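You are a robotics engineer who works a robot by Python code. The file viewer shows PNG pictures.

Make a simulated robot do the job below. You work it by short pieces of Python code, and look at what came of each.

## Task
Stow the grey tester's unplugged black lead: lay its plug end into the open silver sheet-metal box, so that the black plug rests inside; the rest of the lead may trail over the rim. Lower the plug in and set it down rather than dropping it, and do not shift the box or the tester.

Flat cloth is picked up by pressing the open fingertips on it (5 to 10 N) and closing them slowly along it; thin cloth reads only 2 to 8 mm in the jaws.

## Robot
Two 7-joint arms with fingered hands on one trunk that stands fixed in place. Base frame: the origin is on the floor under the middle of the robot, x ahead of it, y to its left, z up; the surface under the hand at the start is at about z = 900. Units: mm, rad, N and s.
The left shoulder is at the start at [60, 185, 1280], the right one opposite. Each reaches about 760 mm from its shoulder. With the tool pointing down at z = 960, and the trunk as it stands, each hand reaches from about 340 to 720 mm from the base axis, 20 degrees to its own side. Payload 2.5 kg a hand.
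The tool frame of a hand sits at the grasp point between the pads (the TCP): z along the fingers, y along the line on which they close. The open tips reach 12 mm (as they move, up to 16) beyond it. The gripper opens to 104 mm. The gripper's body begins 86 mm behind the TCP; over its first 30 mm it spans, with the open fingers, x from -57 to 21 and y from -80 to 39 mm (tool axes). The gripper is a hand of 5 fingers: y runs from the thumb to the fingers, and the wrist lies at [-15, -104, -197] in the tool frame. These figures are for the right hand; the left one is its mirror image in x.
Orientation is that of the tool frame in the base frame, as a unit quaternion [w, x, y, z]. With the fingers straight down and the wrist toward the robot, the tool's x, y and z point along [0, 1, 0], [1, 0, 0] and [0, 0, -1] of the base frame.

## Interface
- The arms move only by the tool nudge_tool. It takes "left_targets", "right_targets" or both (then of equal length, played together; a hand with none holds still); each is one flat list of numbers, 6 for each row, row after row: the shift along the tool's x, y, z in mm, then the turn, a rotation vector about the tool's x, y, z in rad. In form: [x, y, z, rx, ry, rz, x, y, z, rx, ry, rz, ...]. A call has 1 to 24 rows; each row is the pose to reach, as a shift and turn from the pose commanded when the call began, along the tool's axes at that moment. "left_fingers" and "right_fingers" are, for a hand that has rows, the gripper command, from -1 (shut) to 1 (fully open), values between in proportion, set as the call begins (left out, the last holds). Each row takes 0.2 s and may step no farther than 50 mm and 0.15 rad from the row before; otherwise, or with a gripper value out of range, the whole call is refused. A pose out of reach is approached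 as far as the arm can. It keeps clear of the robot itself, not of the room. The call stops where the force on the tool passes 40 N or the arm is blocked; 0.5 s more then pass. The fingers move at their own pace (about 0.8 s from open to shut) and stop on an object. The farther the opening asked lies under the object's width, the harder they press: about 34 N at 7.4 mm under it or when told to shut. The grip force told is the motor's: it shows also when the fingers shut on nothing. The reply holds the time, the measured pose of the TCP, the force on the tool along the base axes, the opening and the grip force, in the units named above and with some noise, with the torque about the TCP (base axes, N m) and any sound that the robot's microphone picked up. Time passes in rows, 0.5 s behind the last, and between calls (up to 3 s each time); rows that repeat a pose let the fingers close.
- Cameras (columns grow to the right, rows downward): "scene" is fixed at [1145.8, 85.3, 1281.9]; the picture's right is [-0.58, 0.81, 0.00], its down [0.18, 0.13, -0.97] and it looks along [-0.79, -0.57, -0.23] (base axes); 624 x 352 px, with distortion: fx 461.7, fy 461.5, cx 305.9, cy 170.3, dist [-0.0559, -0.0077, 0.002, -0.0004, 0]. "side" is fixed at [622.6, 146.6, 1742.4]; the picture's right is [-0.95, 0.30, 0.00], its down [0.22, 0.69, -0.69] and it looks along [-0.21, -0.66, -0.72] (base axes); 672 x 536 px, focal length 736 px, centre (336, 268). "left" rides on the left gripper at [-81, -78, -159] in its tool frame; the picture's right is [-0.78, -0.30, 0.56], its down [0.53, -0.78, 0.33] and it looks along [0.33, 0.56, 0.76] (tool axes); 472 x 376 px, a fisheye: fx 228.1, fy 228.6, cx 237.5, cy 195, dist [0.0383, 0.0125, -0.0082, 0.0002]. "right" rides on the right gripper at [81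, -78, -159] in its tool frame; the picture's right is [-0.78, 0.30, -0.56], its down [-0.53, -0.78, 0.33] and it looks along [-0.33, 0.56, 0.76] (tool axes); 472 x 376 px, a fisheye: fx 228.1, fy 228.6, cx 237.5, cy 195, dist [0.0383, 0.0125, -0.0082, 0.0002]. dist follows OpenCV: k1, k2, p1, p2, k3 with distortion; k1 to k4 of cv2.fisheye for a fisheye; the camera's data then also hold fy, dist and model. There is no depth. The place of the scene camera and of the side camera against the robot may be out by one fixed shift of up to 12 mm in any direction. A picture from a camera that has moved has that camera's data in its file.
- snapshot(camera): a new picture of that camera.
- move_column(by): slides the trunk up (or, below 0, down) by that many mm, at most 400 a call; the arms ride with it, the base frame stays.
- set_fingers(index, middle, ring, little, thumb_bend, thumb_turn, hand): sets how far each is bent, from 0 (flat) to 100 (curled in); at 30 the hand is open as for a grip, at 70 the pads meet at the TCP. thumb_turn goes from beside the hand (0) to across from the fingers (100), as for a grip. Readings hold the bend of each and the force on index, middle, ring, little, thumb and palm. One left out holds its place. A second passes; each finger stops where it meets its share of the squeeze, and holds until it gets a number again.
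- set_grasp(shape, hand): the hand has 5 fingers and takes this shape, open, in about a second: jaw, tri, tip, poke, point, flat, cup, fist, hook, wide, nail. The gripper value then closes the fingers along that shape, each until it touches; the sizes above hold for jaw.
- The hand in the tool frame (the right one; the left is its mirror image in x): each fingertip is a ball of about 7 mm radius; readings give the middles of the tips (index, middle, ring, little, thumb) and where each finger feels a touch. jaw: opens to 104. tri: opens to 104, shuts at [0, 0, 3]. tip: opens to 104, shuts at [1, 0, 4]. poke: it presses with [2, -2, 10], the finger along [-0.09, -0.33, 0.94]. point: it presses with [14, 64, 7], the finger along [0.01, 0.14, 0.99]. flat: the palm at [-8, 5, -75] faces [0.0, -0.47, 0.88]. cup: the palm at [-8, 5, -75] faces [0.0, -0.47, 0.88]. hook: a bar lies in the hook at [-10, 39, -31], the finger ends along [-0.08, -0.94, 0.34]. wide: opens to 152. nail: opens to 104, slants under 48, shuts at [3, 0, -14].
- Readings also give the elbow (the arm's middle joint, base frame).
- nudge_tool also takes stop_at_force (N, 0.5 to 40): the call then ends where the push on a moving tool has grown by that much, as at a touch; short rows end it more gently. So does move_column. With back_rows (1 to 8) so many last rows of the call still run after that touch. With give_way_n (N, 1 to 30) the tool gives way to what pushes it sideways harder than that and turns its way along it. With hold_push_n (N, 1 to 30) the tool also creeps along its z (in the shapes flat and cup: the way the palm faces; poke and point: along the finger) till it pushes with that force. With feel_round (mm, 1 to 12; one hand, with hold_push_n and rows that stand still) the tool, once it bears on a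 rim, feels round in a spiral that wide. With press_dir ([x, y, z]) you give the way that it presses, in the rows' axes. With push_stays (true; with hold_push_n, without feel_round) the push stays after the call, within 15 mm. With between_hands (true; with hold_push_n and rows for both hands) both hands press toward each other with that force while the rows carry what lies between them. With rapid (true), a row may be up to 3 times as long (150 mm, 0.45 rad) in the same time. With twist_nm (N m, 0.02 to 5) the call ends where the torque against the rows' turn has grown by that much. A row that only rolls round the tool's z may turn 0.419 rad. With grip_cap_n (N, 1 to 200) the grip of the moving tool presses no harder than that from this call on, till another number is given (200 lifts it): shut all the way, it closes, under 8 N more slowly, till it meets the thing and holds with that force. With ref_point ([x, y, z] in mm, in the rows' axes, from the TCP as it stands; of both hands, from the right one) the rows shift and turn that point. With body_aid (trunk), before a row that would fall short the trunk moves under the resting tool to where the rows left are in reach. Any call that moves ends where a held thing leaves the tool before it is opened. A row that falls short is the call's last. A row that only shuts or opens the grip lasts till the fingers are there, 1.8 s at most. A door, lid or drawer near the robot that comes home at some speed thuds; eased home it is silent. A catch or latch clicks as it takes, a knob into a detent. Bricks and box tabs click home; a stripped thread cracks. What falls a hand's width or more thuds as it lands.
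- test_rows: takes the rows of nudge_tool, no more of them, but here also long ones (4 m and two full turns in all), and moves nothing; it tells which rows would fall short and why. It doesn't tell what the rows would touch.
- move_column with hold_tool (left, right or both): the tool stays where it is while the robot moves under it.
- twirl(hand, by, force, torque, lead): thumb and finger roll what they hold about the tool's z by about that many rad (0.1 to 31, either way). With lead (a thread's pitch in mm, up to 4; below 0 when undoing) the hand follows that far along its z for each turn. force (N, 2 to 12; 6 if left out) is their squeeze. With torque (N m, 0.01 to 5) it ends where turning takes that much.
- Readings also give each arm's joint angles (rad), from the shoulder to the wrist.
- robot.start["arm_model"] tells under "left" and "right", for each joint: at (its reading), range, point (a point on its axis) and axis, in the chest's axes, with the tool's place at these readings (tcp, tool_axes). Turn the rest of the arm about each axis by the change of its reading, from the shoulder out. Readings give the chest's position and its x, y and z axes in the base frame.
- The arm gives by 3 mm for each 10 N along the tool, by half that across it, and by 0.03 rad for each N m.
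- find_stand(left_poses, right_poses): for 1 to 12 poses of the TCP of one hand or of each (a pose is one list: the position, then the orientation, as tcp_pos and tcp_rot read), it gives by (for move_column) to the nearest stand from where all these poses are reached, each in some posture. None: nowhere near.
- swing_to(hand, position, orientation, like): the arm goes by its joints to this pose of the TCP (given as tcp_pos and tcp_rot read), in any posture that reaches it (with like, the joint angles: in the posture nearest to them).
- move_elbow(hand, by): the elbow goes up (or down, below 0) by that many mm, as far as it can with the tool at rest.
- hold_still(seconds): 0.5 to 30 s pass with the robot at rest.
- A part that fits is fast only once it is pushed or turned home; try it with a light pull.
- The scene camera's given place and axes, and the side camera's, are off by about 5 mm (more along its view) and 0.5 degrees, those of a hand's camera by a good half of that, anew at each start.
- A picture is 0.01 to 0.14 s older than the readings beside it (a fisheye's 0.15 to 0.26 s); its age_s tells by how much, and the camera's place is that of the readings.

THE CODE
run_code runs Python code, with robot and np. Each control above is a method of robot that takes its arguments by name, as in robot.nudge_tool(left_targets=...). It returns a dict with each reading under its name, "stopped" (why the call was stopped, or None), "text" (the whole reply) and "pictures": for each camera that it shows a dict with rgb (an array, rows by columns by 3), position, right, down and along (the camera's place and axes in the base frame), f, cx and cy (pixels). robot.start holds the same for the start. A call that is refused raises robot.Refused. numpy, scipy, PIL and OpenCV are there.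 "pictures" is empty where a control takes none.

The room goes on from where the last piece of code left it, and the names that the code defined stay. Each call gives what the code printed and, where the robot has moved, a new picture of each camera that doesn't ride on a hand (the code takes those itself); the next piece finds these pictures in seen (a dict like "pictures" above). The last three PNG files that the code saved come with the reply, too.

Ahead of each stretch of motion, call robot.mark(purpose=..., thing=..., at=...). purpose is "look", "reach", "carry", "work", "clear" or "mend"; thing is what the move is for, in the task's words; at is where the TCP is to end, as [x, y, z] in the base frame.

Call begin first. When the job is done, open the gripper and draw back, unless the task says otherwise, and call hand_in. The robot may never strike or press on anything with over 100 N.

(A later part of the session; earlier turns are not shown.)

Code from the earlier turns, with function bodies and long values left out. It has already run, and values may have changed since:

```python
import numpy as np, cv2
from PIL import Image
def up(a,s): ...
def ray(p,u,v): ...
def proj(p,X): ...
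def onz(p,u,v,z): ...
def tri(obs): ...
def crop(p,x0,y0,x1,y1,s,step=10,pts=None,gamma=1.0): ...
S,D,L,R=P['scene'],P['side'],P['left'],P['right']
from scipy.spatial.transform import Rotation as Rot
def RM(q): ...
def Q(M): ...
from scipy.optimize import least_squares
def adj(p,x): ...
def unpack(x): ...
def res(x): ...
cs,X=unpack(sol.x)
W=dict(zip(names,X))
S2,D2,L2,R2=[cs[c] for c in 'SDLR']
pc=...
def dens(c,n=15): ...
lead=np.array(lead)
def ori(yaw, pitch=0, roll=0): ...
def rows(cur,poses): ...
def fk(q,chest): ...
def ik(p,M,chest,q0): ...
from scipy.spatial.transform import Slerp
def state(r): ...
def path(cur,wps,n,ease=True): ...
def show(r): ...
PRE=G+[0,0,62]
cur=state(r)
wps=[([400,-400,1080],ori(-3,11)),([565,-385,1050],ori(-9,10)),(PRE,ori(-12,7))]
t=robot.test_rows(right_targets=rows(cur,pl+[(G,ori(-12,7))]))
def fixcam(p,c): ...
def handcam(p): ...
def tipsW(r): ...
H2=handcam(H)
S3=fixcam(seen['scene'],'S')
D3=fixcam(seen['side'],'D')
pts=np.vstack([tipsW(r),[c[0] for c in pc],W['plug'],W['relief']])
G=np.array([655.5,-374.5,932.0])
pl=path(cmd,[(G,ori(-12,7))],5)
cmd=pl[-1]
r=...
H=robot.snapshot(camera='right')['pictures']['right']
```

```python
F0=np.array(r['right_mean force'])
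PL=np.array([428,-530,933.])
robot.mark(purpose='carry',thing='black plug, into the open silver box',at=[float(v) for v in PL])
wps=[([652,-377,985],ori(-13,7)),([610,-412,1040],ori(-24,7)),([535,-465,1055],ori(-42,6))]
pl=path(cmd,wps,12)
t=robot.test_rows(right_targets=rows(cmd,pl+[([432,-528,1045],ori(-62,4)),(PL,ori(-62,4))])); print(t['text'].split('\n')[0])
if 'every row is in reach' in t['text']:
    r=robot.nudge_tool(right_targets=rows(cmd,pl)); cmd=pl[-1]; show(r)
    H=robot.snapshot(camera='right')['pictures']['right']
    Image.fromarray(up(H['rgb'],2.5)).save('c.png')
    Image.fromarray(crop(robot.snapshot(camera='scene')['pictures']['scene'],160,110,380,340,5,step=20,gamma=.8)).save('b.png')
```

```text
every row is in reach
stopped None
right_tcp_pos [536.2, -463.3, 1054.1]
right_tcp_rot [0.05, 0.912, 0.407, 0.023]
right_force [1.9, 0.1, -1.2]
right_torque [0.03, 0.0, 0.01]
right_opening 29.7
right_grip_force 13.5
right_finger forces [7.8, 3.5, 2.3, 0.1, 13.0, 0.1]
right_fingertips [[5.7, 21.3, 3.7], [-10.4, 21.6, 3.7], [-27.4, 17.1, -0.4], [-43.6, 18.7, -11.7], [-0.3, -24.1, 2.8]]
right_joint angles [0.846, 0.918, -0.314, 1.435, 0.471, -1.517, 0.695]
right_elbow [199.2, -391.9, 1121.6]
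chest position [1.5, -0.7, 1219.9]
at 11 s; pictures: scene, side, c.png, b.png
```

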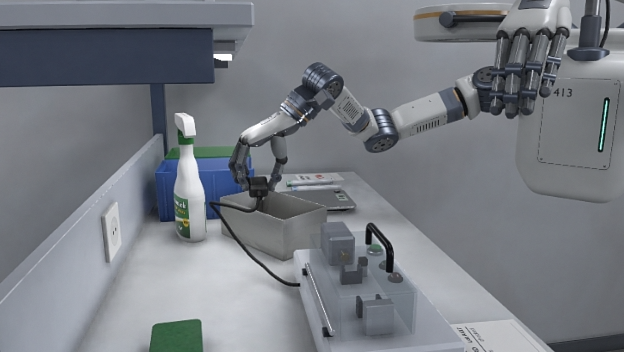

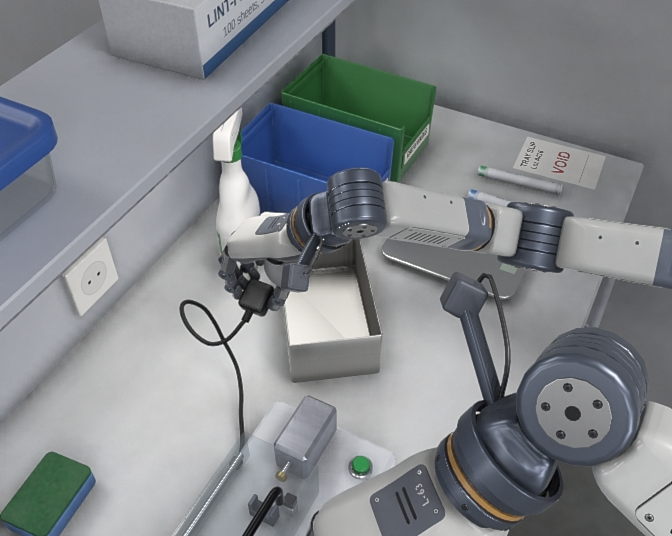

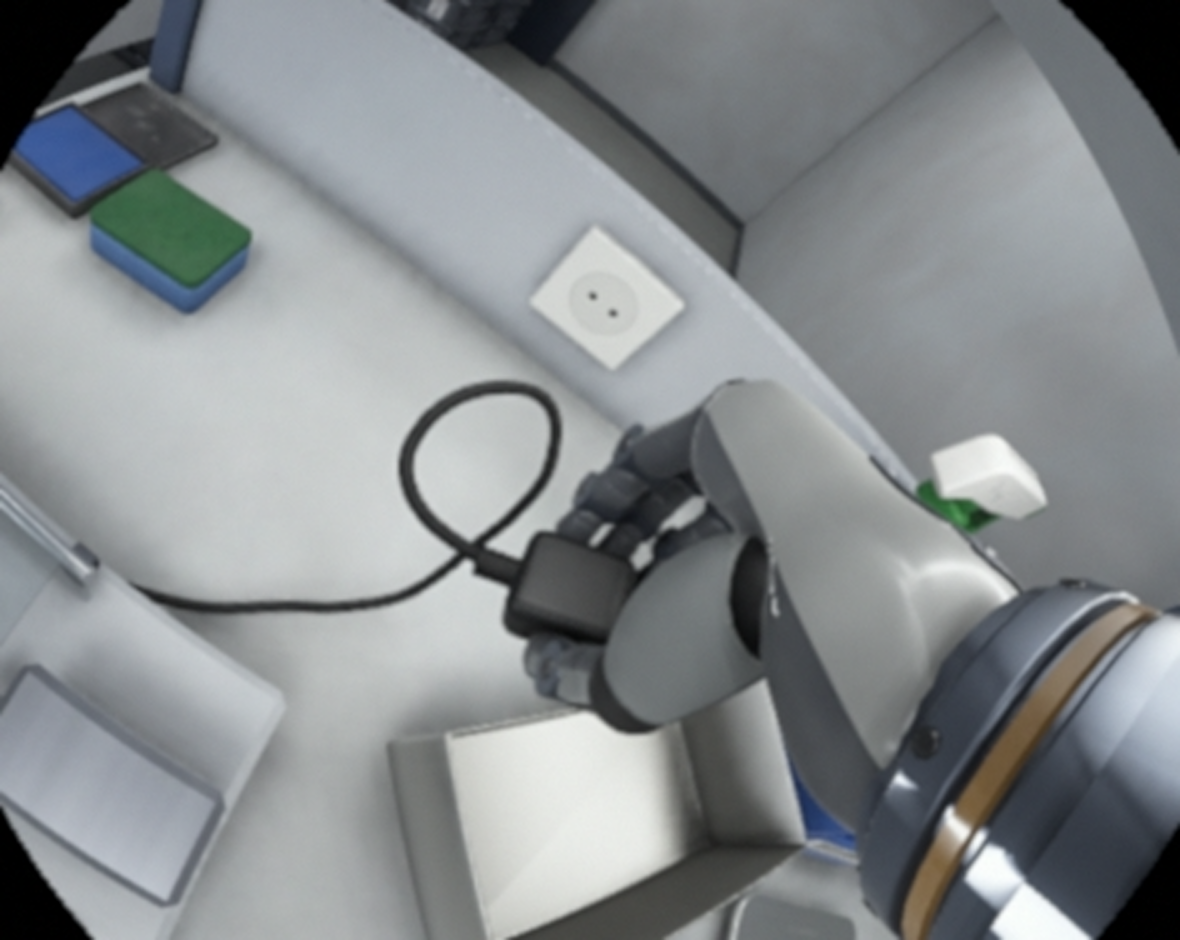

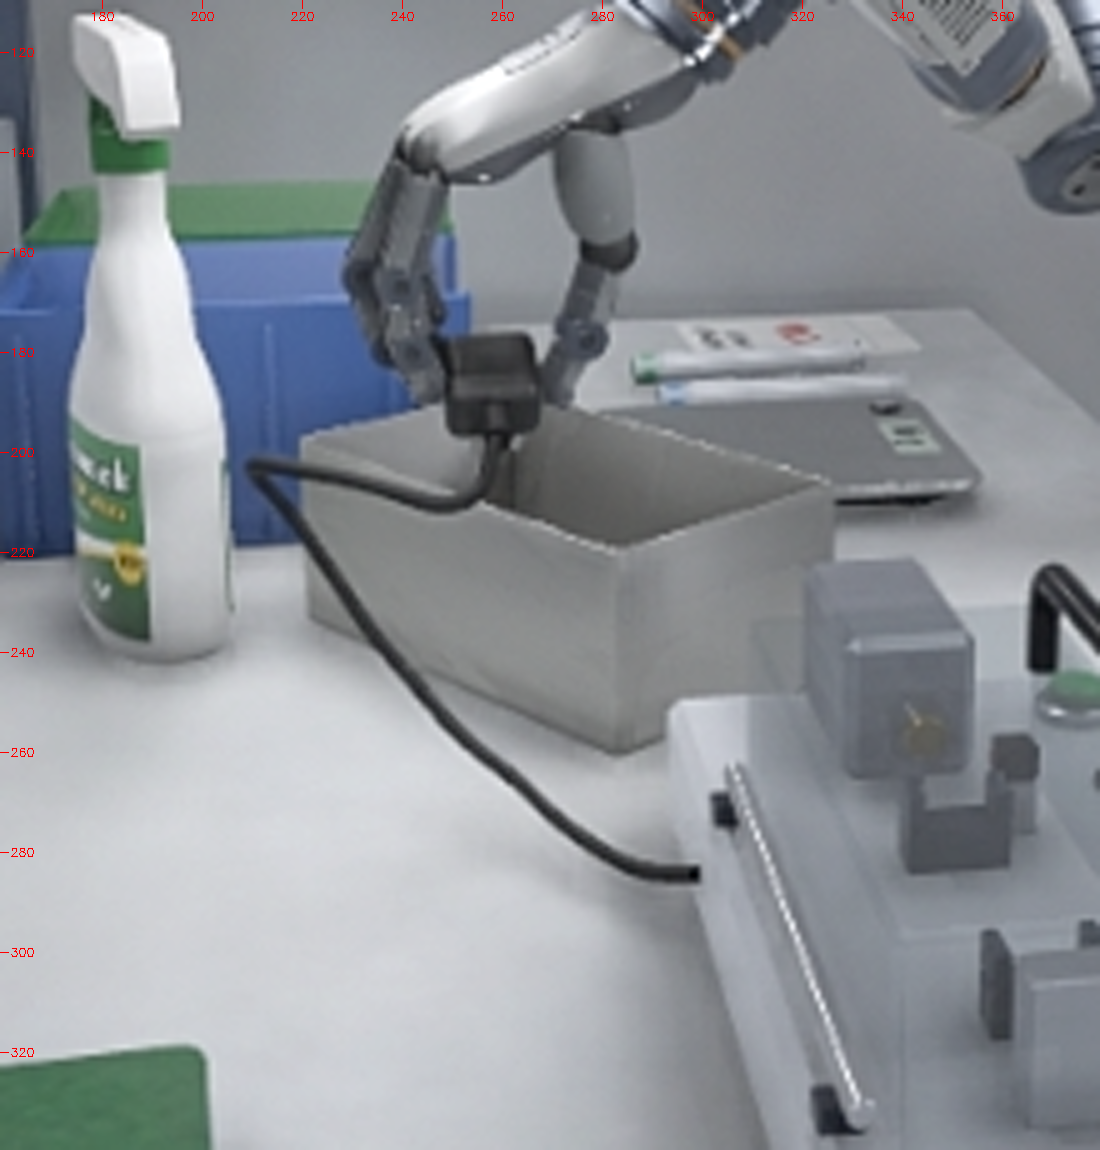

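```python
r=robot.hold_still(seconds=1.0); print(r['text'])
S3=fixcam(robot.snapshot(camera='scene')['pictures']['scene'],'S');D3=fixcam(robot.snapshot(camera='side')['pictures']['side'],'D');H2=handcam(robot.snapshot(camera='right')['pictures']['right'])
Image.fromarray(crop(D3,160,230,330,470,5,gamma=.8)).save('a.png')
Image.fromarray(crop(S3,195,130,315,300,7,gamma=.8)).save('b.png')
```

```text
time_s: 11.5
left_tcp_pos: [540.5, -33.4, 1226.5]
left_tcp_rot: [0.0, 0.707, 0.707, -0.001]
left_force: [0.8, 0.4, 0.5]
left_mean force: [0.13, 0.15, -0.15]
left_torque: [-0.03, 0.0, -0.04]
left_opening: 103.7
left_grip_force: 0.2
left_shape: jaw
left_bend: [30.0, 30.0, 30.0, 30.0, 30.0, 97.0]
left_finger forces: [0.1, 0.0, 0.0, 0.0, 0.0, 0.1]
left_fingertips: [[-5.3, 57.8, 3.7], [11.2, 58.6, 4.3], [27.2, 59.9, 0.2], [42.9, 57.6, -19.1], [0.9, -59.6, 2.0]]
left_joint angles: [2.005, 0.082, -1.459, 1.08, -1.801, 1.553, -2.154]
left_elbow: [304.4, 188.1, 1337.1]
right_tcp_pos: [536.6, -463.2, 1053.9]
right_tcp_rot: [0.05, 0.911, 0.408, 0.022]
right_force: [0.1, -0.2, -2.0]
right_mean force: [0.3, 0.18, -1.19]
right_torque: [0.01, -0.04, 0.02]
right_opening: 29.7
right_grip_force: 13.8
right_shape: jaw
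right_bend: [58.0, 58.0, 63.0, 63.0, 57.0, 100.0]
right_finger forces: [7.7, 3.5, 2.4, 0.1, 13.0, 0.1]
right_fingertips: [[5.7, 21.3, 3.7], [-10.4, 21.6, 3.7], [-27.4, 17.1, -0.4], [-43.6, 18.7, -11.7], [-0.3, -24.1, 2.8]]
right_touch: [[6.8, 18.0, 3.7], [-11.1, 17.2, 2.9], [-23.2, 15.6, 7.0], -, [-0.1, -18.9, 3.4]]
right_joint angles: [0.848, 0.916, -0.316, 1.431, 0.471, -1.518, 0.691]
right_elbow: [203.0, -394.8, 1123.4]
trunk travel left (down, up): [-615.0, 325.0]
chest position: [1.6, -0.7, 1219.9]
chest axes: [[1.0, 0.0, -0.0001], [0.0, 1.0, 0.0001], [0.0001, -0.0001, 1.0]]
at 12 s; pictures: scene, side, a.png, b.png
```

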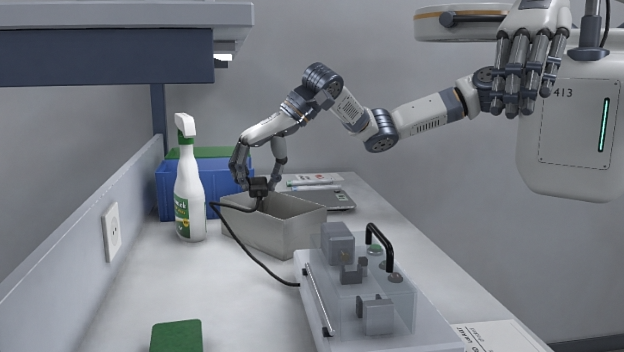

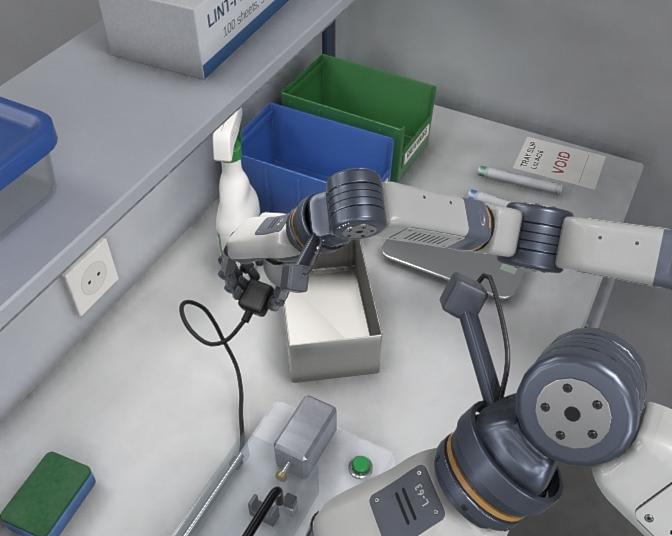

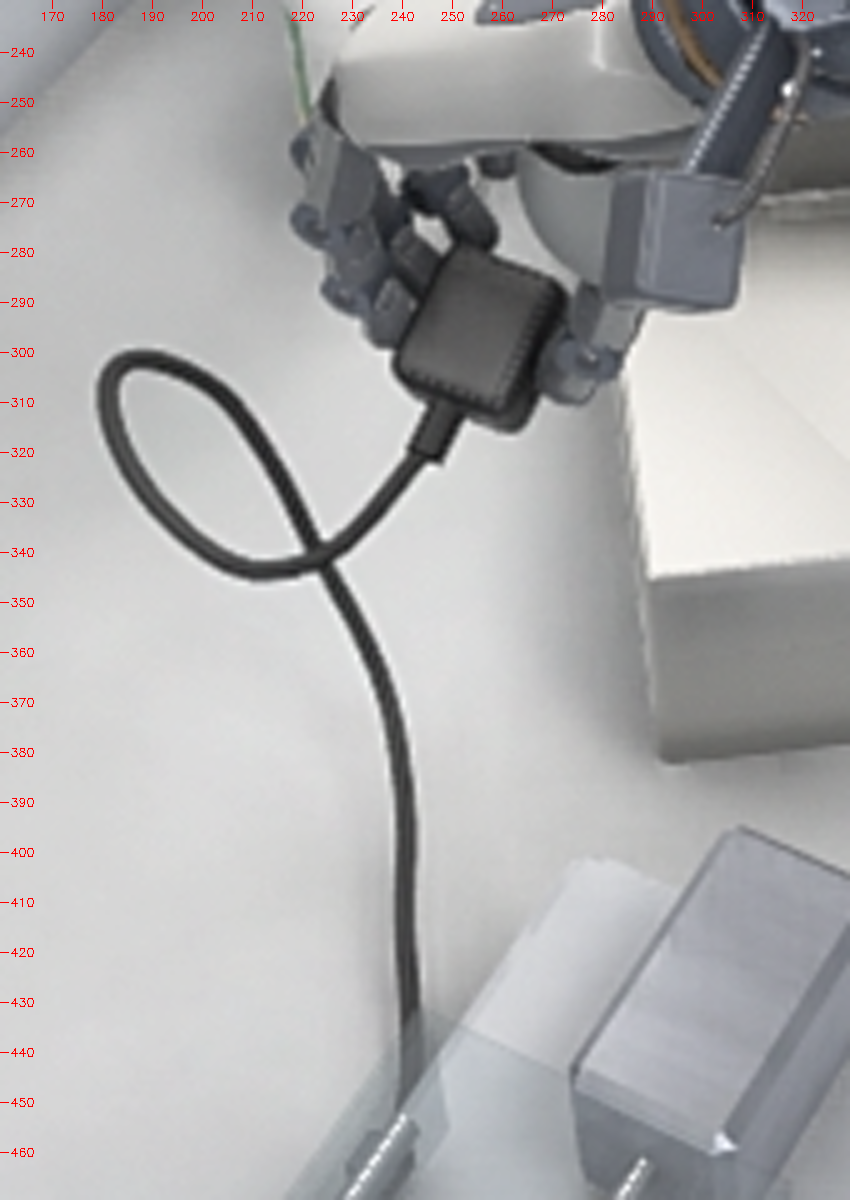

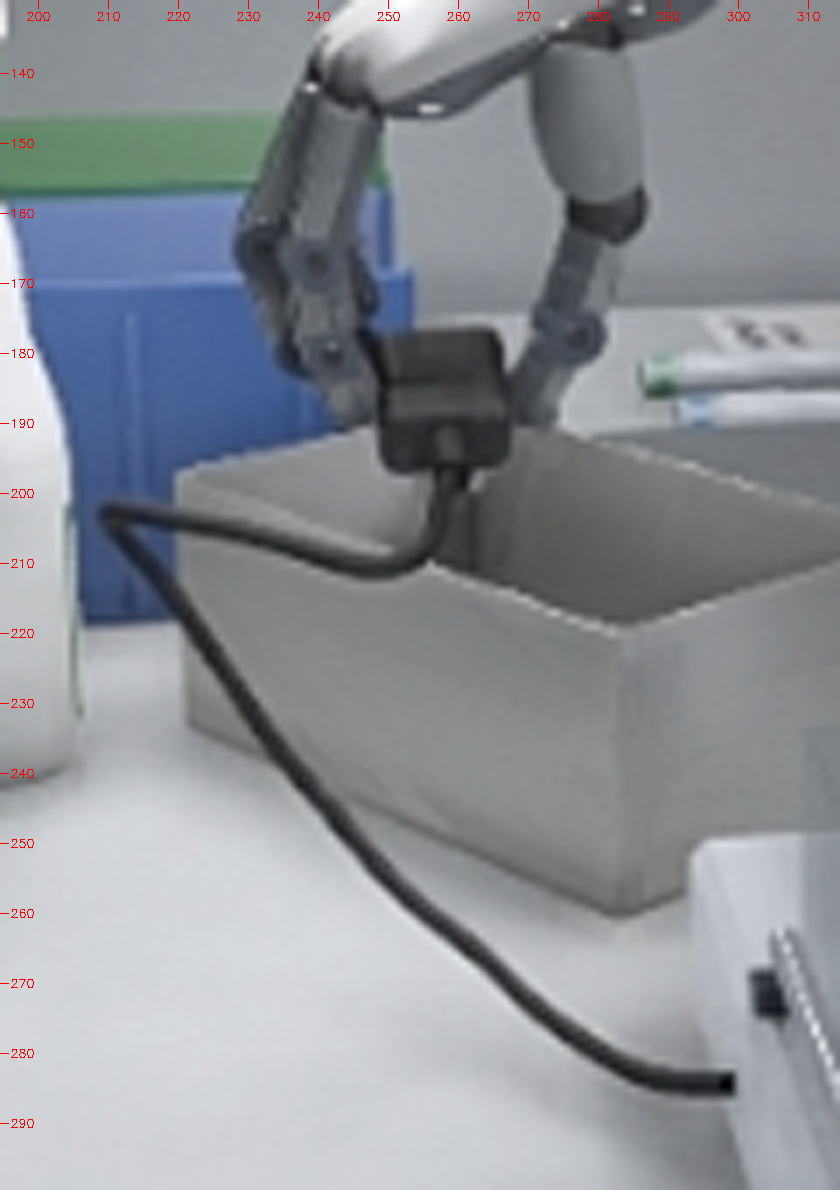

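```python
Image.fromarray(crop(H2,40,140,270,260,6,gamma=.8)).save('c.png')
cD2=np.array([(245,321),(237,330),(226,339.5),(212,343.7),(200,340),(188,328),(182,315),(181,306),(187,301),(197,303.5),(207,310.5),(216,325),(224,341),(233,358),(239,375),(241,395),(240.7,420),(241.5,438),(241,450)])
cS2=np.array([(258.7,198),(257.5,205),(254,209.5),(248,210.5),(238,208),(226,204.8),(215,203),(209.7,203.3),(213,208),(220,216.5),(230,231),(241,245),(252,257.5),(264,267.5),(276,278),(287,283.3),(299,284.3)])
dS2=dens(cS2,20);j0=0;lead2=[]
cH=np.array([(191,222),(176,211),(165,198),(162,185),(167,171),(180,160),(198,154.5),(213,157),(221,166),(221,180),(213,196),(200,209),(186,221),(170,233),(150,241),(125,243),(100,243),(75,242),(55,235)]);dH=dens(cH,20)
for uv in cD2:
    zs=np.arange(900,1070,0.5); Xs=np.array([onz(D3,*uv,z) for z in zs]); q=proj(S3,Xs);qh=proj(H2,Xs)
    d=np.linalg.norm(q[:,None]-dS2[None],axis=2).min(1);dh=np.linalg.norm(qh[:,None]-dH[None],axis=2).min(1)
    i=(d**2+0.5*dh**2).argmin(); lead2.append(Xs[i]); print(uv,Xs[i].round(0),d[i].round(1),dh[i].round(1))
lead2=np.array(lead2);print(np.linalg.norm(np.diff(lead2,axis=0),axis=1).sum())
```

```text
[245. 321.] [ 556. -439. 1040.] 1.3 2.5
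[237. 330.] [ 566. -450. 1014.] 1.8 2.9
[226.  339.5] [ 579. -482.  962.] 0.4 1.1
[212.  343.7] [ 599. -467.  978.] 0.4 3.3
[200. 340.] [ 614. -435. 1030.] 3.6 6.4
[188. 328.] [ 625. -465. 1022.] 2.5 4.6
[182. 315.] [ 628. -479. 1032.] 1.0 1.6
[181. 306.] [ 627. -491. 1036.] 0.1 0.5
[187. 301.] [ 619. -497. 1036.] 0.7 2.9
[197.  303.5] [ 607. -507. 1016.] 1.6 5.1
[207.  310.5] [ 596. -505. 1002.] 1.3 3.4
[216. 325.] [ 588. -494.  982.] 1.0 3.3
[224. 341.] [ 583. -478.  964.] 0.3 3.3
[233. 358.] [ 576. -464.  942.] 0.7 2.9
[239. 375.] [ 573. -445.  928.] 0.4 1.7
[241. 395.] [ 577. -417.  920.] 0.3 1.0
[240.7 420. ] [ 585. -384.  914.] 0.4 1.7
[241.5 438. ] [ 589. -358.  914.] 0.2 1.0
[241. 450.] [ 594. -339.  918.] 0.1 1.3
512.7355838454106
at 12 s; pictures: c.png
```

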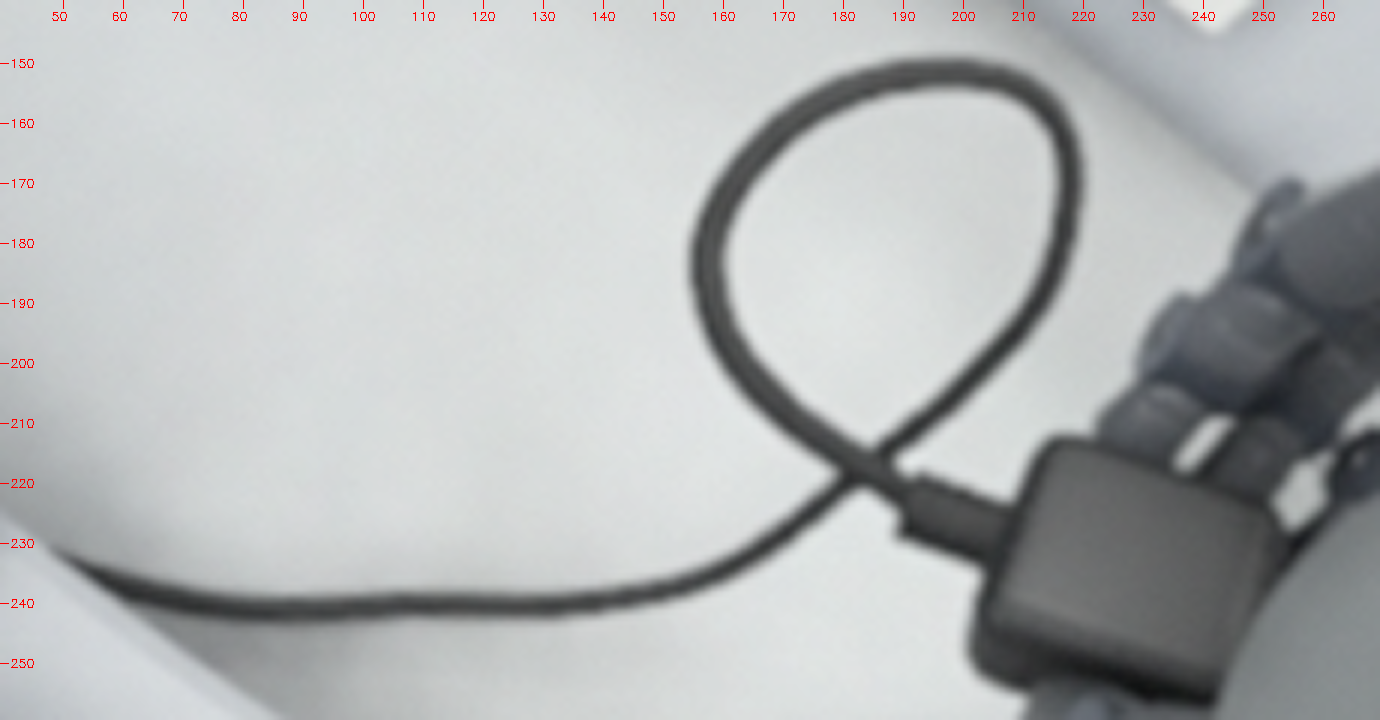

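```python
import time
N=20;Ltot=430.;ds=Ltot/N
root=np.array([597,-322,925.])
def frame(d,up=(0,0,1)):
    d=np.array(d,float);d/=np.linalg.norm(d);y=np.cross(up,d);y/=np.linalg.norm(y);return np.array([d,y,np.cross(d,y)]).T
F_root=frame([-0.1,-1,0])
u=np.array([0.977,-0.21,0.04]);l=np.array([0.223,0.885,-0.41]);l/=np.linalg.norm(l);n=np.cross(u,l);n/=np.linalg.norm(n)
F_plug0=frame(-l,n);E0=np.array([663.1,-343.5,919.8])
Gm=np.array([656.8,-375.5,933.2]);MG=ori(-12,7)
def endpose(p,M): return p+M@MG.T@(E0-Gm), M@MG.T@F_plug0
def rodfk(TH):  # TH (B,N+1,3)
    B=TH.shape[0];Rs=Rot.from_rotvec(TH.reshape(-1,3)).as_matrix().reshape(B,N+1,3,3)
    F=np.repeat(F_root[None],B,0);p=np.repeat(root[None],B,0);ps=[p]
    for i in range(N):
        F=F@Rs[:,i];p=p+ds*F[:,:,0];ps.append(p)
    return np.stack(ps,1),F@Rs[:,N]
bc=(W['A']+W['B']+W['C']+W['Dd'])/4;bw=(W['A']-W['B']+W['Dd']-W['C'])/2;bl=(W['Dd']-W['A']+W['C']-W['B'])/2
hw,hl=np.linalg.norm(bw)/2,np.linalg.norm(bl)/2;bw[2]=0;bw/=np.linalg.norm(bw);bl=np.array([bw[1],-bw[0],0]);print(bc,hw,hl,bw,bl)
def walld(Pp):
    a=np.abs((Pp-bc)@bw)-hw;b=np.abs((Pp-bc)@bl)-hl
    d2=np.abs(np.hypot(np.maximum(a,0),np.maximum(b,0))+np.minimum(np.maximum(a,b),0))
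    return np.hypot(d2,np.maximum(Pp[...,2]-986,0))
wj=np.ones(N+1);wj[0]=wj[-1]=2
plugpts=np.array([[a,b,c] for a in (17,52) for b in (-15,15) for c in (-12,5)]+[[38,-9,-32],[38,9,-32],[0,0,-3]],float)
def rodres(TH,EI,w,th0,end,mp=0.5):
    ps,Fe=rodfk(TH);B=len(TH)
    r=[(np.sqrt(EI/ds*wj)[:,None]*(TH-th0)).reshape(B,-1),np.sqrt(2*w*ds*(ps[:,1:,2]+2000)),2*np.minimum(ps[:,1:,2]-905.5,0)]
    t=np.linspace(0,1,8,endpoint=False)[None,None,:,None];dp=(ps[:,:-1,None]*(1-t)+ps[:,1:,None]*t).reshape(B,-1,3)
    r.append(1.0*np.minimum(walld(dp)-4,0))
    if end is not None:
        r+=[2*(ps[:,-1]-end[0]),100*Rot.from_matrix(end[1].T@Fe).as_rotvec()]
    else:
        pp=ps[:,-1,None]+np.einsum('bij,kj->bki',Fe,plugpts);com=ps[:,-1]+Fe@np.array([35,0,-5.])
        r+=[2*np.minimum(pp[...,2]-904,0),np.minimum(walld(pp)-4,0),np.sqrt(2*mp*(com[:,2:]+2000))]
    return np.concatenate(r,1)
def solve(th,*a,it=40,**k):
    lam=1.0
    f=lambda T: rodres(T,*a,**k)
    r0=f(th[None])[0];E=r0@r0
    for _ in range(it):
        T=th[None]+1e-6*np.eye(th.size).reshape(-1,N+1,3);J=((f(T)-r0)/1e-6).T
        g=J.T@r0;Hh=J.T@J
        for _ in range(12):
            d=-np.linalg.solve(Hh+lam*np.eye(th.size),g);m=np.abs(d).max()
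            if m>0.08:d*=0.08/m
            t2=th+d.reshape(-1,3);r2=f(t2[None])[0]
            if r2@r2<E:break
            lam*=4
        else: break
        dE=E-r2@r2;th,r0,E=t2,r2,r2@r2;lam=max(lam/3,0.01)
        if dE<1e-4:break
    return th,r0
thl=np.zeros((N+1,3));thl[1:-1,2]=2*np.pi/(N-1)
def resample(c,n):
    s=np.r_[0,np.cumsum(np.linalg.norm(np.diff(c,axis=0),axis=1))];return np.array([np.interp(np.linspace(0,s[-1],n),s,c[:,i]) for i in range(3)]).T,s[-1]
o0,Lo=resample(np.vstack([root,lead[::-1]]),N+1);print(Lo)
l2=lead2.copy();l2[1]=onz(D3,237,330,1034);l2[2]=onz(D3,226,339.5,1029);l2[3]=onz(D3,212,343.7,1026);l2[4]=onz(D3,200,340,1026);l2[5]=onz(D3,188,328,1028)
o1,Lo=resample(np.vstack([root,l2[::-1]]),N+1);print(Lo)
thfit=least_squares(lambda x:np.r_[(rodfk(x.reshape(1,-1,3))[0][0]-o0).ravel(),20*(x-thl.ravel()),100*Rot.from_matrix(F_plug0.T@rodfk(x.reshape(1,-1,3))[1][0]).as_rotvec()],thl.ravel()).x.reshape(-1,3)
carry=path((Gm,MG),wps,25,ease=False)
res_={}
t0=time.time()
for nm,th0 in [('straight',0*thl),('half',thfit*.5),('loop',thfit)]:
    for EI in (200,600,2000):
        th,_=solve(thfit,EI,3e-4,th0,endpose(Gm,MG),it=100);e0=np.linalg.norm(rodfk(th[None])[0][0]-o0,axis=1).mean()
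        for p,M in carry: th,rr=solve(th,EI,3e-4,th0,endpose(p,M),it=15)
        th,rr=solve(th,EI,3e-4,th0,endpose(p,M),it=200)
        res_[nm,EI]=(th,th0)
        print(nm,EI,round(e0,1),np.linalg.norm(rodfk(th[None])[0][0]-o1,axis=1).mean().round(1),'force',(2*rr[-6:-3]).round(2),round(time.time()-t0))
```

```text
[ 427.885 -523.068  985.786] 60.06742107473284 104.4089548348264 [ 0.987 -0.16   0.   ] [-0.16  -0.987  0.   ]
430.9755601295688
406.04625420722346
straight 200 19.2 46.2 force [ 0.03  0.01 -0.04] 1
straight 600 19.3 55.2 force [ 0.06  0.03 -0.01] 1
straight 2000 19.3 59.9 force [0.13 0.1  0.1 ] 2
half 200 14.3 39.3 force [ 0.03  0.01 -0.06] 3
half 600 14.3 41.6 force [ 0.06  0.03 -0.05] 3
half 2000 14.2 43.5 force [ 0.14  0.11 -0.03] 3
loop 200 10.8 28.8 force [ 0.03 -0.   -0.07] 3
loop 600 10.5 23.1 force [ 0.06  0.02 -0.08] 4
loop 2000 8.0 21.9 force [ 0.16  0.1  -0.14] 4
at 12 s; pictures: none, as the robot has not moved
```

```python
def handpts(op=0):
    ch=[[(6,21+op,4,7.5),(9,32+op*.85,-10,8.5),(12,39+op*.5,-34,9),(12,32,-84,10)],
        [(-10,22+op,4,7.5),(-10,38+op*.85,-11,8.5),(-9,50+op*.5,-36,9),(-8,32,-86,10)],
        [(-27,17+op*1.4,0,7.5),(-28,33+op,-14,8.5),(-29,46+op*.6,-37,9),(-28,28,-85,10)],
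        [(-43,19+op*1.3,-12,7),(-45,31+op,-26,8),(-47,36+op*.6,-46,8.5),(-48,20,-84,10),(-45,-15,-110,14),(-35,-55,-135,18)],
        [(0,-24-op,3,7.5),(0,-31-op*.85,-20,10),(0,-36-op*.5,-54,11.5),(0,-32-op*.2,-80,14),(0,-45,-105,20),(-10,-75,-140,30)]]
    return np.vstack([np.linspace(a,b,6) for c in ch for a,b in zip(c[:-1],c[1:])])
def clear(p,M,op=9):
    h=handpts(op);Pp=p+h[:,:3]@M.T;return (walld(Pp)-h[:,3]).min(),(Pp[:,2]-h[:,3]).min()-904
def pose(a,b,yaw,lean,side=0):
    M=Rot.from_rotvec(bw*np.radians(lean)).as_matrix()@Rot.from_rotvec(bl*np.radians(side)).as_matrix()@ori(yaw,4)
    e,F=endpose(np.zeros(3),M);low=(e+plugpts@F.T)[:,2].min()
    p=bc+a*bw+b*bl;p[2]=904-low;return p,M
print(pose(0,0,-50,20)[1][:,2],pose(0,0,-50,0,10)[1][:,2],pose(0,0,-50,0))
th_now,th0=res_['loop',2000]
def trial(a,b,yaw,lean,side=0,EI=3000,th0=th0):
    p,M=pose(a,b,yaw,lean,side);th=th_now
    for pp,MM in path(cmd,[(np.r_[p[:2],1045],M)],15,ease=False)+path((np.r_[p[:2],1045],M),[(p,M)],45,ease=False):
        th,rr=solve(th,EI,3e-4,th0,endpose(pp,MM),it=8)
    th,rr=solve(th,EI,3e-4,th0,endpose(p,M),it=100);ps=rodfk(th[None])[0][0]
    t=np.linspace(0,1,8,endpoint=False)[None,:,None];dp=(ps[:-1,None]*(1-t)+ps[1:,None]*t).reshape(-1,3)
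    pen=np.maximum(4-walld(dp),0);gr=np.stack([(walld(dp+1e-3*np.eye(3)[i])-walld(dp))/1e-3 for i in range(3)],1)
    Fb=-(pen[:,None]*gr).sum(0)
    thr,_=solve(th,EI,3e-4,th0,None,it=300,mp=0.8);psr,Fe=rodfk(thr[None]);com=psr[0,-1]+Fe[0]@[35,0,-5]
    print((a,b,yaw,lean,side),'clear',np.round(clear(p,M),0),'Fhand',(2*rr[-6:-3]).round(2),'Fbox',Fb.round(2),'at',dp[pen.argmax()].round(),'rest',np.round([(com-bc)@bw,(com-bc)@bl,com[2]]),'axis',Fe[0][:,0].round(1))
    return ps
for c in [(0,7,-62,0),(0,25,-50,0),(-3,0,-50,20),(-3,0,-50,-20),(0,5,-35,20),(0,5,-35,-20),(-8,0,-62,20),(-8,0,-62,-20),(-8,-20,-80,0),(0,0,-100,0)]:
    trial(*c)
```

```text
[ 0.1    0.286 -0.953] [ 0.215 -0.081 -0.973] (array([ 427.885, -523.068,  930.963]), array([[ 0.766,  0.641,  0.045],
       [ 0.643, -0.764, -0.053],
       [ 0.   ,  0.07 , -0.998]]))
(0, 7, -62, 0, 0) clear [17. 14.] Fhand [-0.82  0.75  1.23] Fbox [ 1.2  -0.2  -1.33] at [ 493. -487.  989.] rest [ 59. -80. 923.] axis [-0.3 -0.6 -0.8]
(0, 25, -50, 0, 0) clear [10. 14.] Fhand [-0.51  0.62  1.31] Fbox [ 0.99 -0.16 -1.14] at [ 493. -485.  988.] rest [ 39. -77. 922.] axis [-0.1 -0.4 -0.9]
(-3, 0, -50, 20, 0) clear [13. 12.] Fhand [-0.32  0.38  1.05] Fbox [ 0.6  -0.1  -0.85] at [ 494. -473.  988.] rest [ 57. -79. 923.] axis [-0.3 -0.5 -0.8]
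(-3, 0, -50, -20, 0) clear [10.  4.] Fhand [-0.43  0.68  4.91] Fbox [ 0.84 -0.14 -0.67] at [ 493. -477.  987.] rest [ 206. -193.  922.] axis [-0.1 -0.6 -0.8]
(0, 5, -35, 20, 0) clear [ 8. 13.] Fhand [-0.    0.29  0.71] Fbox [ 0.28 -0.04 -0.46] at [ 497. -466.  989.] rest [ 39. -77. 922.] axis [-0.1 -0.4 -0.9]
(0, 5, -35, -20, 0) clear [8. 8.] Fhand [-0.17  0.52  5.75] Fbox [ 0.55 -0.09 -0.79] at [ 495. -472.  989.] rest [ 39. -77. 922.] axis [-0.1 -0.4 -0.9]
(-8, 0, -62, 20, 0) clear [15. 11.] Fhand [-0.52  0.48  1.33] Fbox [ 0.81 -0.13 -1.18] at [ 493. -486.  988.] rest [ 206. -193.  922.] axis [-0.1 -0.6 -0.8]
(-8, 0, -62, -20, 0) clear [11.  4.] Fhand [-0.51  0.82  2.76] Fbox [ 0.96 -0.16 -0.74] at [ 492. -483.  987.] rest [ 69. -99. 928.] axis [-0.5 -0.6 -0.6]
(-8, -20, -80, 0, 0) clear [10. 14.] Fhand [-0.75  0.95  1.36] Fbox [ 1.25 -0.2  -1.42] at [ 491. -495.  988.] rest [ 58. -79. 922.] axis [-0.3 -0.5 -0.8]
(0, 0, -100, 0, 0) clear [ 4. 14.] Fhand [2.43 0.88 0.36] Fbox [-1.67  0.27 -0.  ] at [ 489. -526.  911.] rest [  79. -105.  922.] axis [-0.4 -0.4 -0.8]
at 12 s; pictures: none, as the robot has not moved
```

```python
for c in [(-2,0,-45,25),(-2,5,-42,28),(0,0,-40,30),(-3,-5,-45,32),(-3,10,-45,22)]:
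    trial(*c); p,M=pose(*c)
    print('    tcp',p.round(),'min clear on descent',min(clear(p+[0,0,h],M)[0] for h in range(0,110,5)).round(1),'wrist',(p+M@[-15,-104,-197]).round(),'cam',(p+M@[81,-78,-159]).round(),'cord',(-endpose(p,M)[1][:,0]).round(2))
    pl=path(cmd,[(np.r_[p[:2],1045],M)],8)
    print('    ',robot.test_rows(right_targets=rows(cmd,pl+[(p,M)]))['text'].split('\n')[0])
print('bin corner',tri([(S2,253,168),(D2,356,190)]))
```

```text
(-2, 0, -45, 25, 0) clear [12.  9.] Fhand [-0.07  0.28  0.95] Fbox [ 0.33 -0.05 -0.67] at [ 496. -471.  989.] rest [ 39. -77. 922.] axis [-0.1 -0.4 -0.9]
    tcp [ 426. -523.  935.] min clear on descent 11.7 wrist [ 319. -534. 1131.] cam [ 408. -477. 1124.] cord [ 0.67  0.74 -0.06]
     every row is in reach
(-2, 5, -42, 28, 0) clear [7. 8.] Fhand [0.04 0.25 0.8 ] Fbox [ 0.23 -0.04 -0.49] at [ 496. -476.  990.] rest [ 39. -77. 922.] axis [-0.1 -0.4 -0.9]
    tcp [ 425. -528.  936.] min clear on descent 7.2 wrist [ 313. -554. 1127.] cam [ 400. -492. 1125.] cord [ 0.64  0.77 -0.01]
     every row is in reach
(0, 0, -40, 30, 0) clear [10.  7.] Fhand [0.02 0.23 0.64] Fbox [ 0.24 -0.04 -0.3 ] at [ 496. -467.  989.] rest [ 39. -77. 922.] axis [-0.1 -0.4 -0.9]
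    tcp [ 428. -523.  936.] min clear on descent 9.7 wrist [ 312. -559. 1123.] cam [ 397. -495. 1126.] cord [0.61 0.79 0.03]
     every row is in reach
(-3, -5, -45, 32, 0) clear [11.  5.] Fhand [-0.02  0.22  0.74] Fbox [ 0.28 -0.04 -0.41] at [ 496. -468.  989.] rest [ 49. -79. 925.] axis [-0.5 -0.5 -0.7]
    tcp [ 426. -518.  936.] min clear on descent 10.7 wrist [ 315. -553. 1126.] cam [ 404. -495. 1128.] cord [0.67 0.74 0.04]
     every row is in reach
(-3, 10, -45, 22, 0) clear [10. 11.] Fhand [-0.16  0.34  0.93] Fbox [ 0.43 -0.07 -0.7 ] at [ 493. -479.  988.] rest [ 39. -77. 922.] axis [-0.1 -0.4 -0.9]
    tcp [ 423. -532.  935.] min clear on descent 9.5 wrist [ 318. -534. 1132.] cam [ 407. -477. 1121.] cord [ 0.67  0.73 -0.11]
     every row is in reach
bin corner (array([ 340.4, -654.1, 1025.7]), [0.6, 0.6])
at 12 s; pictures: scene, side
```

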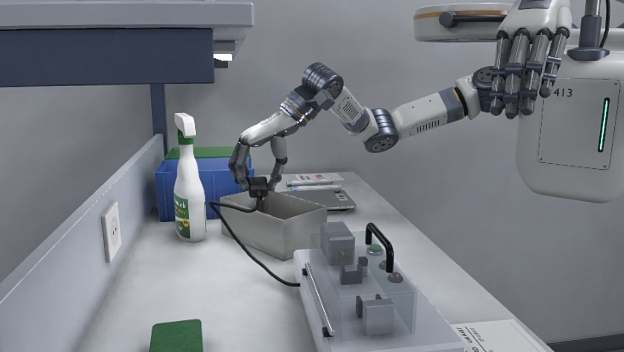

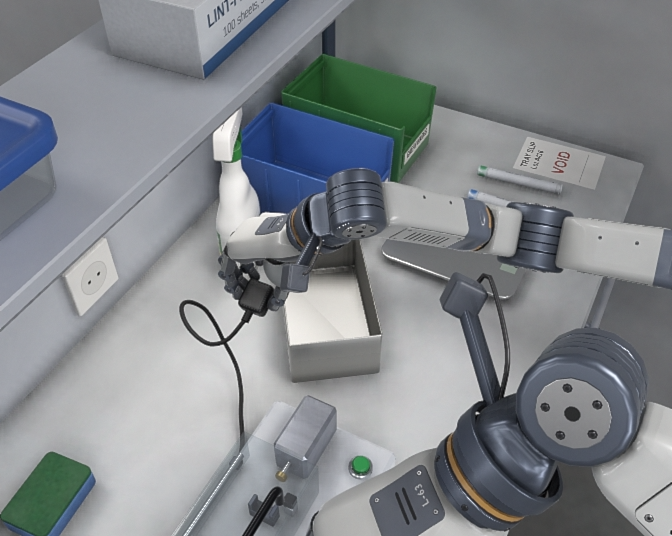

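```python
PL,MP=pose(-2,-6,-45,24);print(PL,clear(PL,MP))
robot.mark(purpose='carry',thing='black plug, into the open silver box',at=[float(v) for v in PL])
mid=Slerp([0,1],Rot.from_matrix([cmd[1],MP]))([0.75]).as_matrix()[0]
pl=path(cmd,[([452,-506,1046],mid),(np.r_[PL[:2],1005],MP)],9)
print([round(clear(p,M,0)[0]) for p,M in pl])
t=robot.test_rows(right_targets=rows(cmd,pl+[(PL,MP)])); print(t['text'].split('\n')[0])
if 'every row is in reach' in t['text']:
    r=robot.nudge_tool(right_targets=rows(cmd,pl+[pl[-1]]*2)); cmd=pl[-1]; show(r); print(r.get('right_mean force'))
    H2=handcam(robot.snapshot(camera='right')['pictures']['right'])
    bx=np.array([W[k] for k in ['A','B','C','Dd']])
    Image.fromarray(crop(H2,0,0,472,376,3,step=20,pts=bx)).save('c.png')
    S3=fixcam(robot.snapshot(camera='scene')['pictures']['scene'],'S');D3=fixcam(robot.snapshot(camera='side')['pictures']['side'],'D')
    Image.fromarray(crop(S3,190,130,360,300,6,step=20,gamma=.8,pts=bx)).save('b.png')
    Image.fromarray(crop(D3,200,180,420,460,4,step=20,gamma=.8,pts=bx)).save('a.png')
```

```text
[ 426.872 -516.825  935.338] (np.float64(11.654970160102252), np.float64(9.793650927001408))
[57, 57, 56, 52, 50, 49, 42, 36, 32]
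every row is in reach
stopped None
right_tcp_pos [426.8, -517.7, 1003.8]
right_tcp_rot [-0.143, 0.91, 0.371, 0.12]
right_force [0.6, -0.4, -0.4]
right_torque [0.01, -0.03, 0.02]
right_opening 29.7
right_grip_force 14.2
right_finger forces [8.0, 3.2, 2.5, 0.0, 12.3, 0.1]
right_fingertips [[5.7, 21.3, 3.7], [-10.4, 21.6, 3.7], [-26.8, 15.9, -0.2], [-43.6, 18.7, -11.7], [1.7, -24.4, 3.5]]
right_joint angles [0.183, 1.072, 0.394, 1.415, 0.988, -1.447, 0.555]
right_elbow [100.2, -425.6, 1104.8]
chest position [1.6, -0.6, 1219.9]
[0.37, 0.32, -0.98]
at 14 s; pictures: scene, side, c.png, b.png, a.png
```

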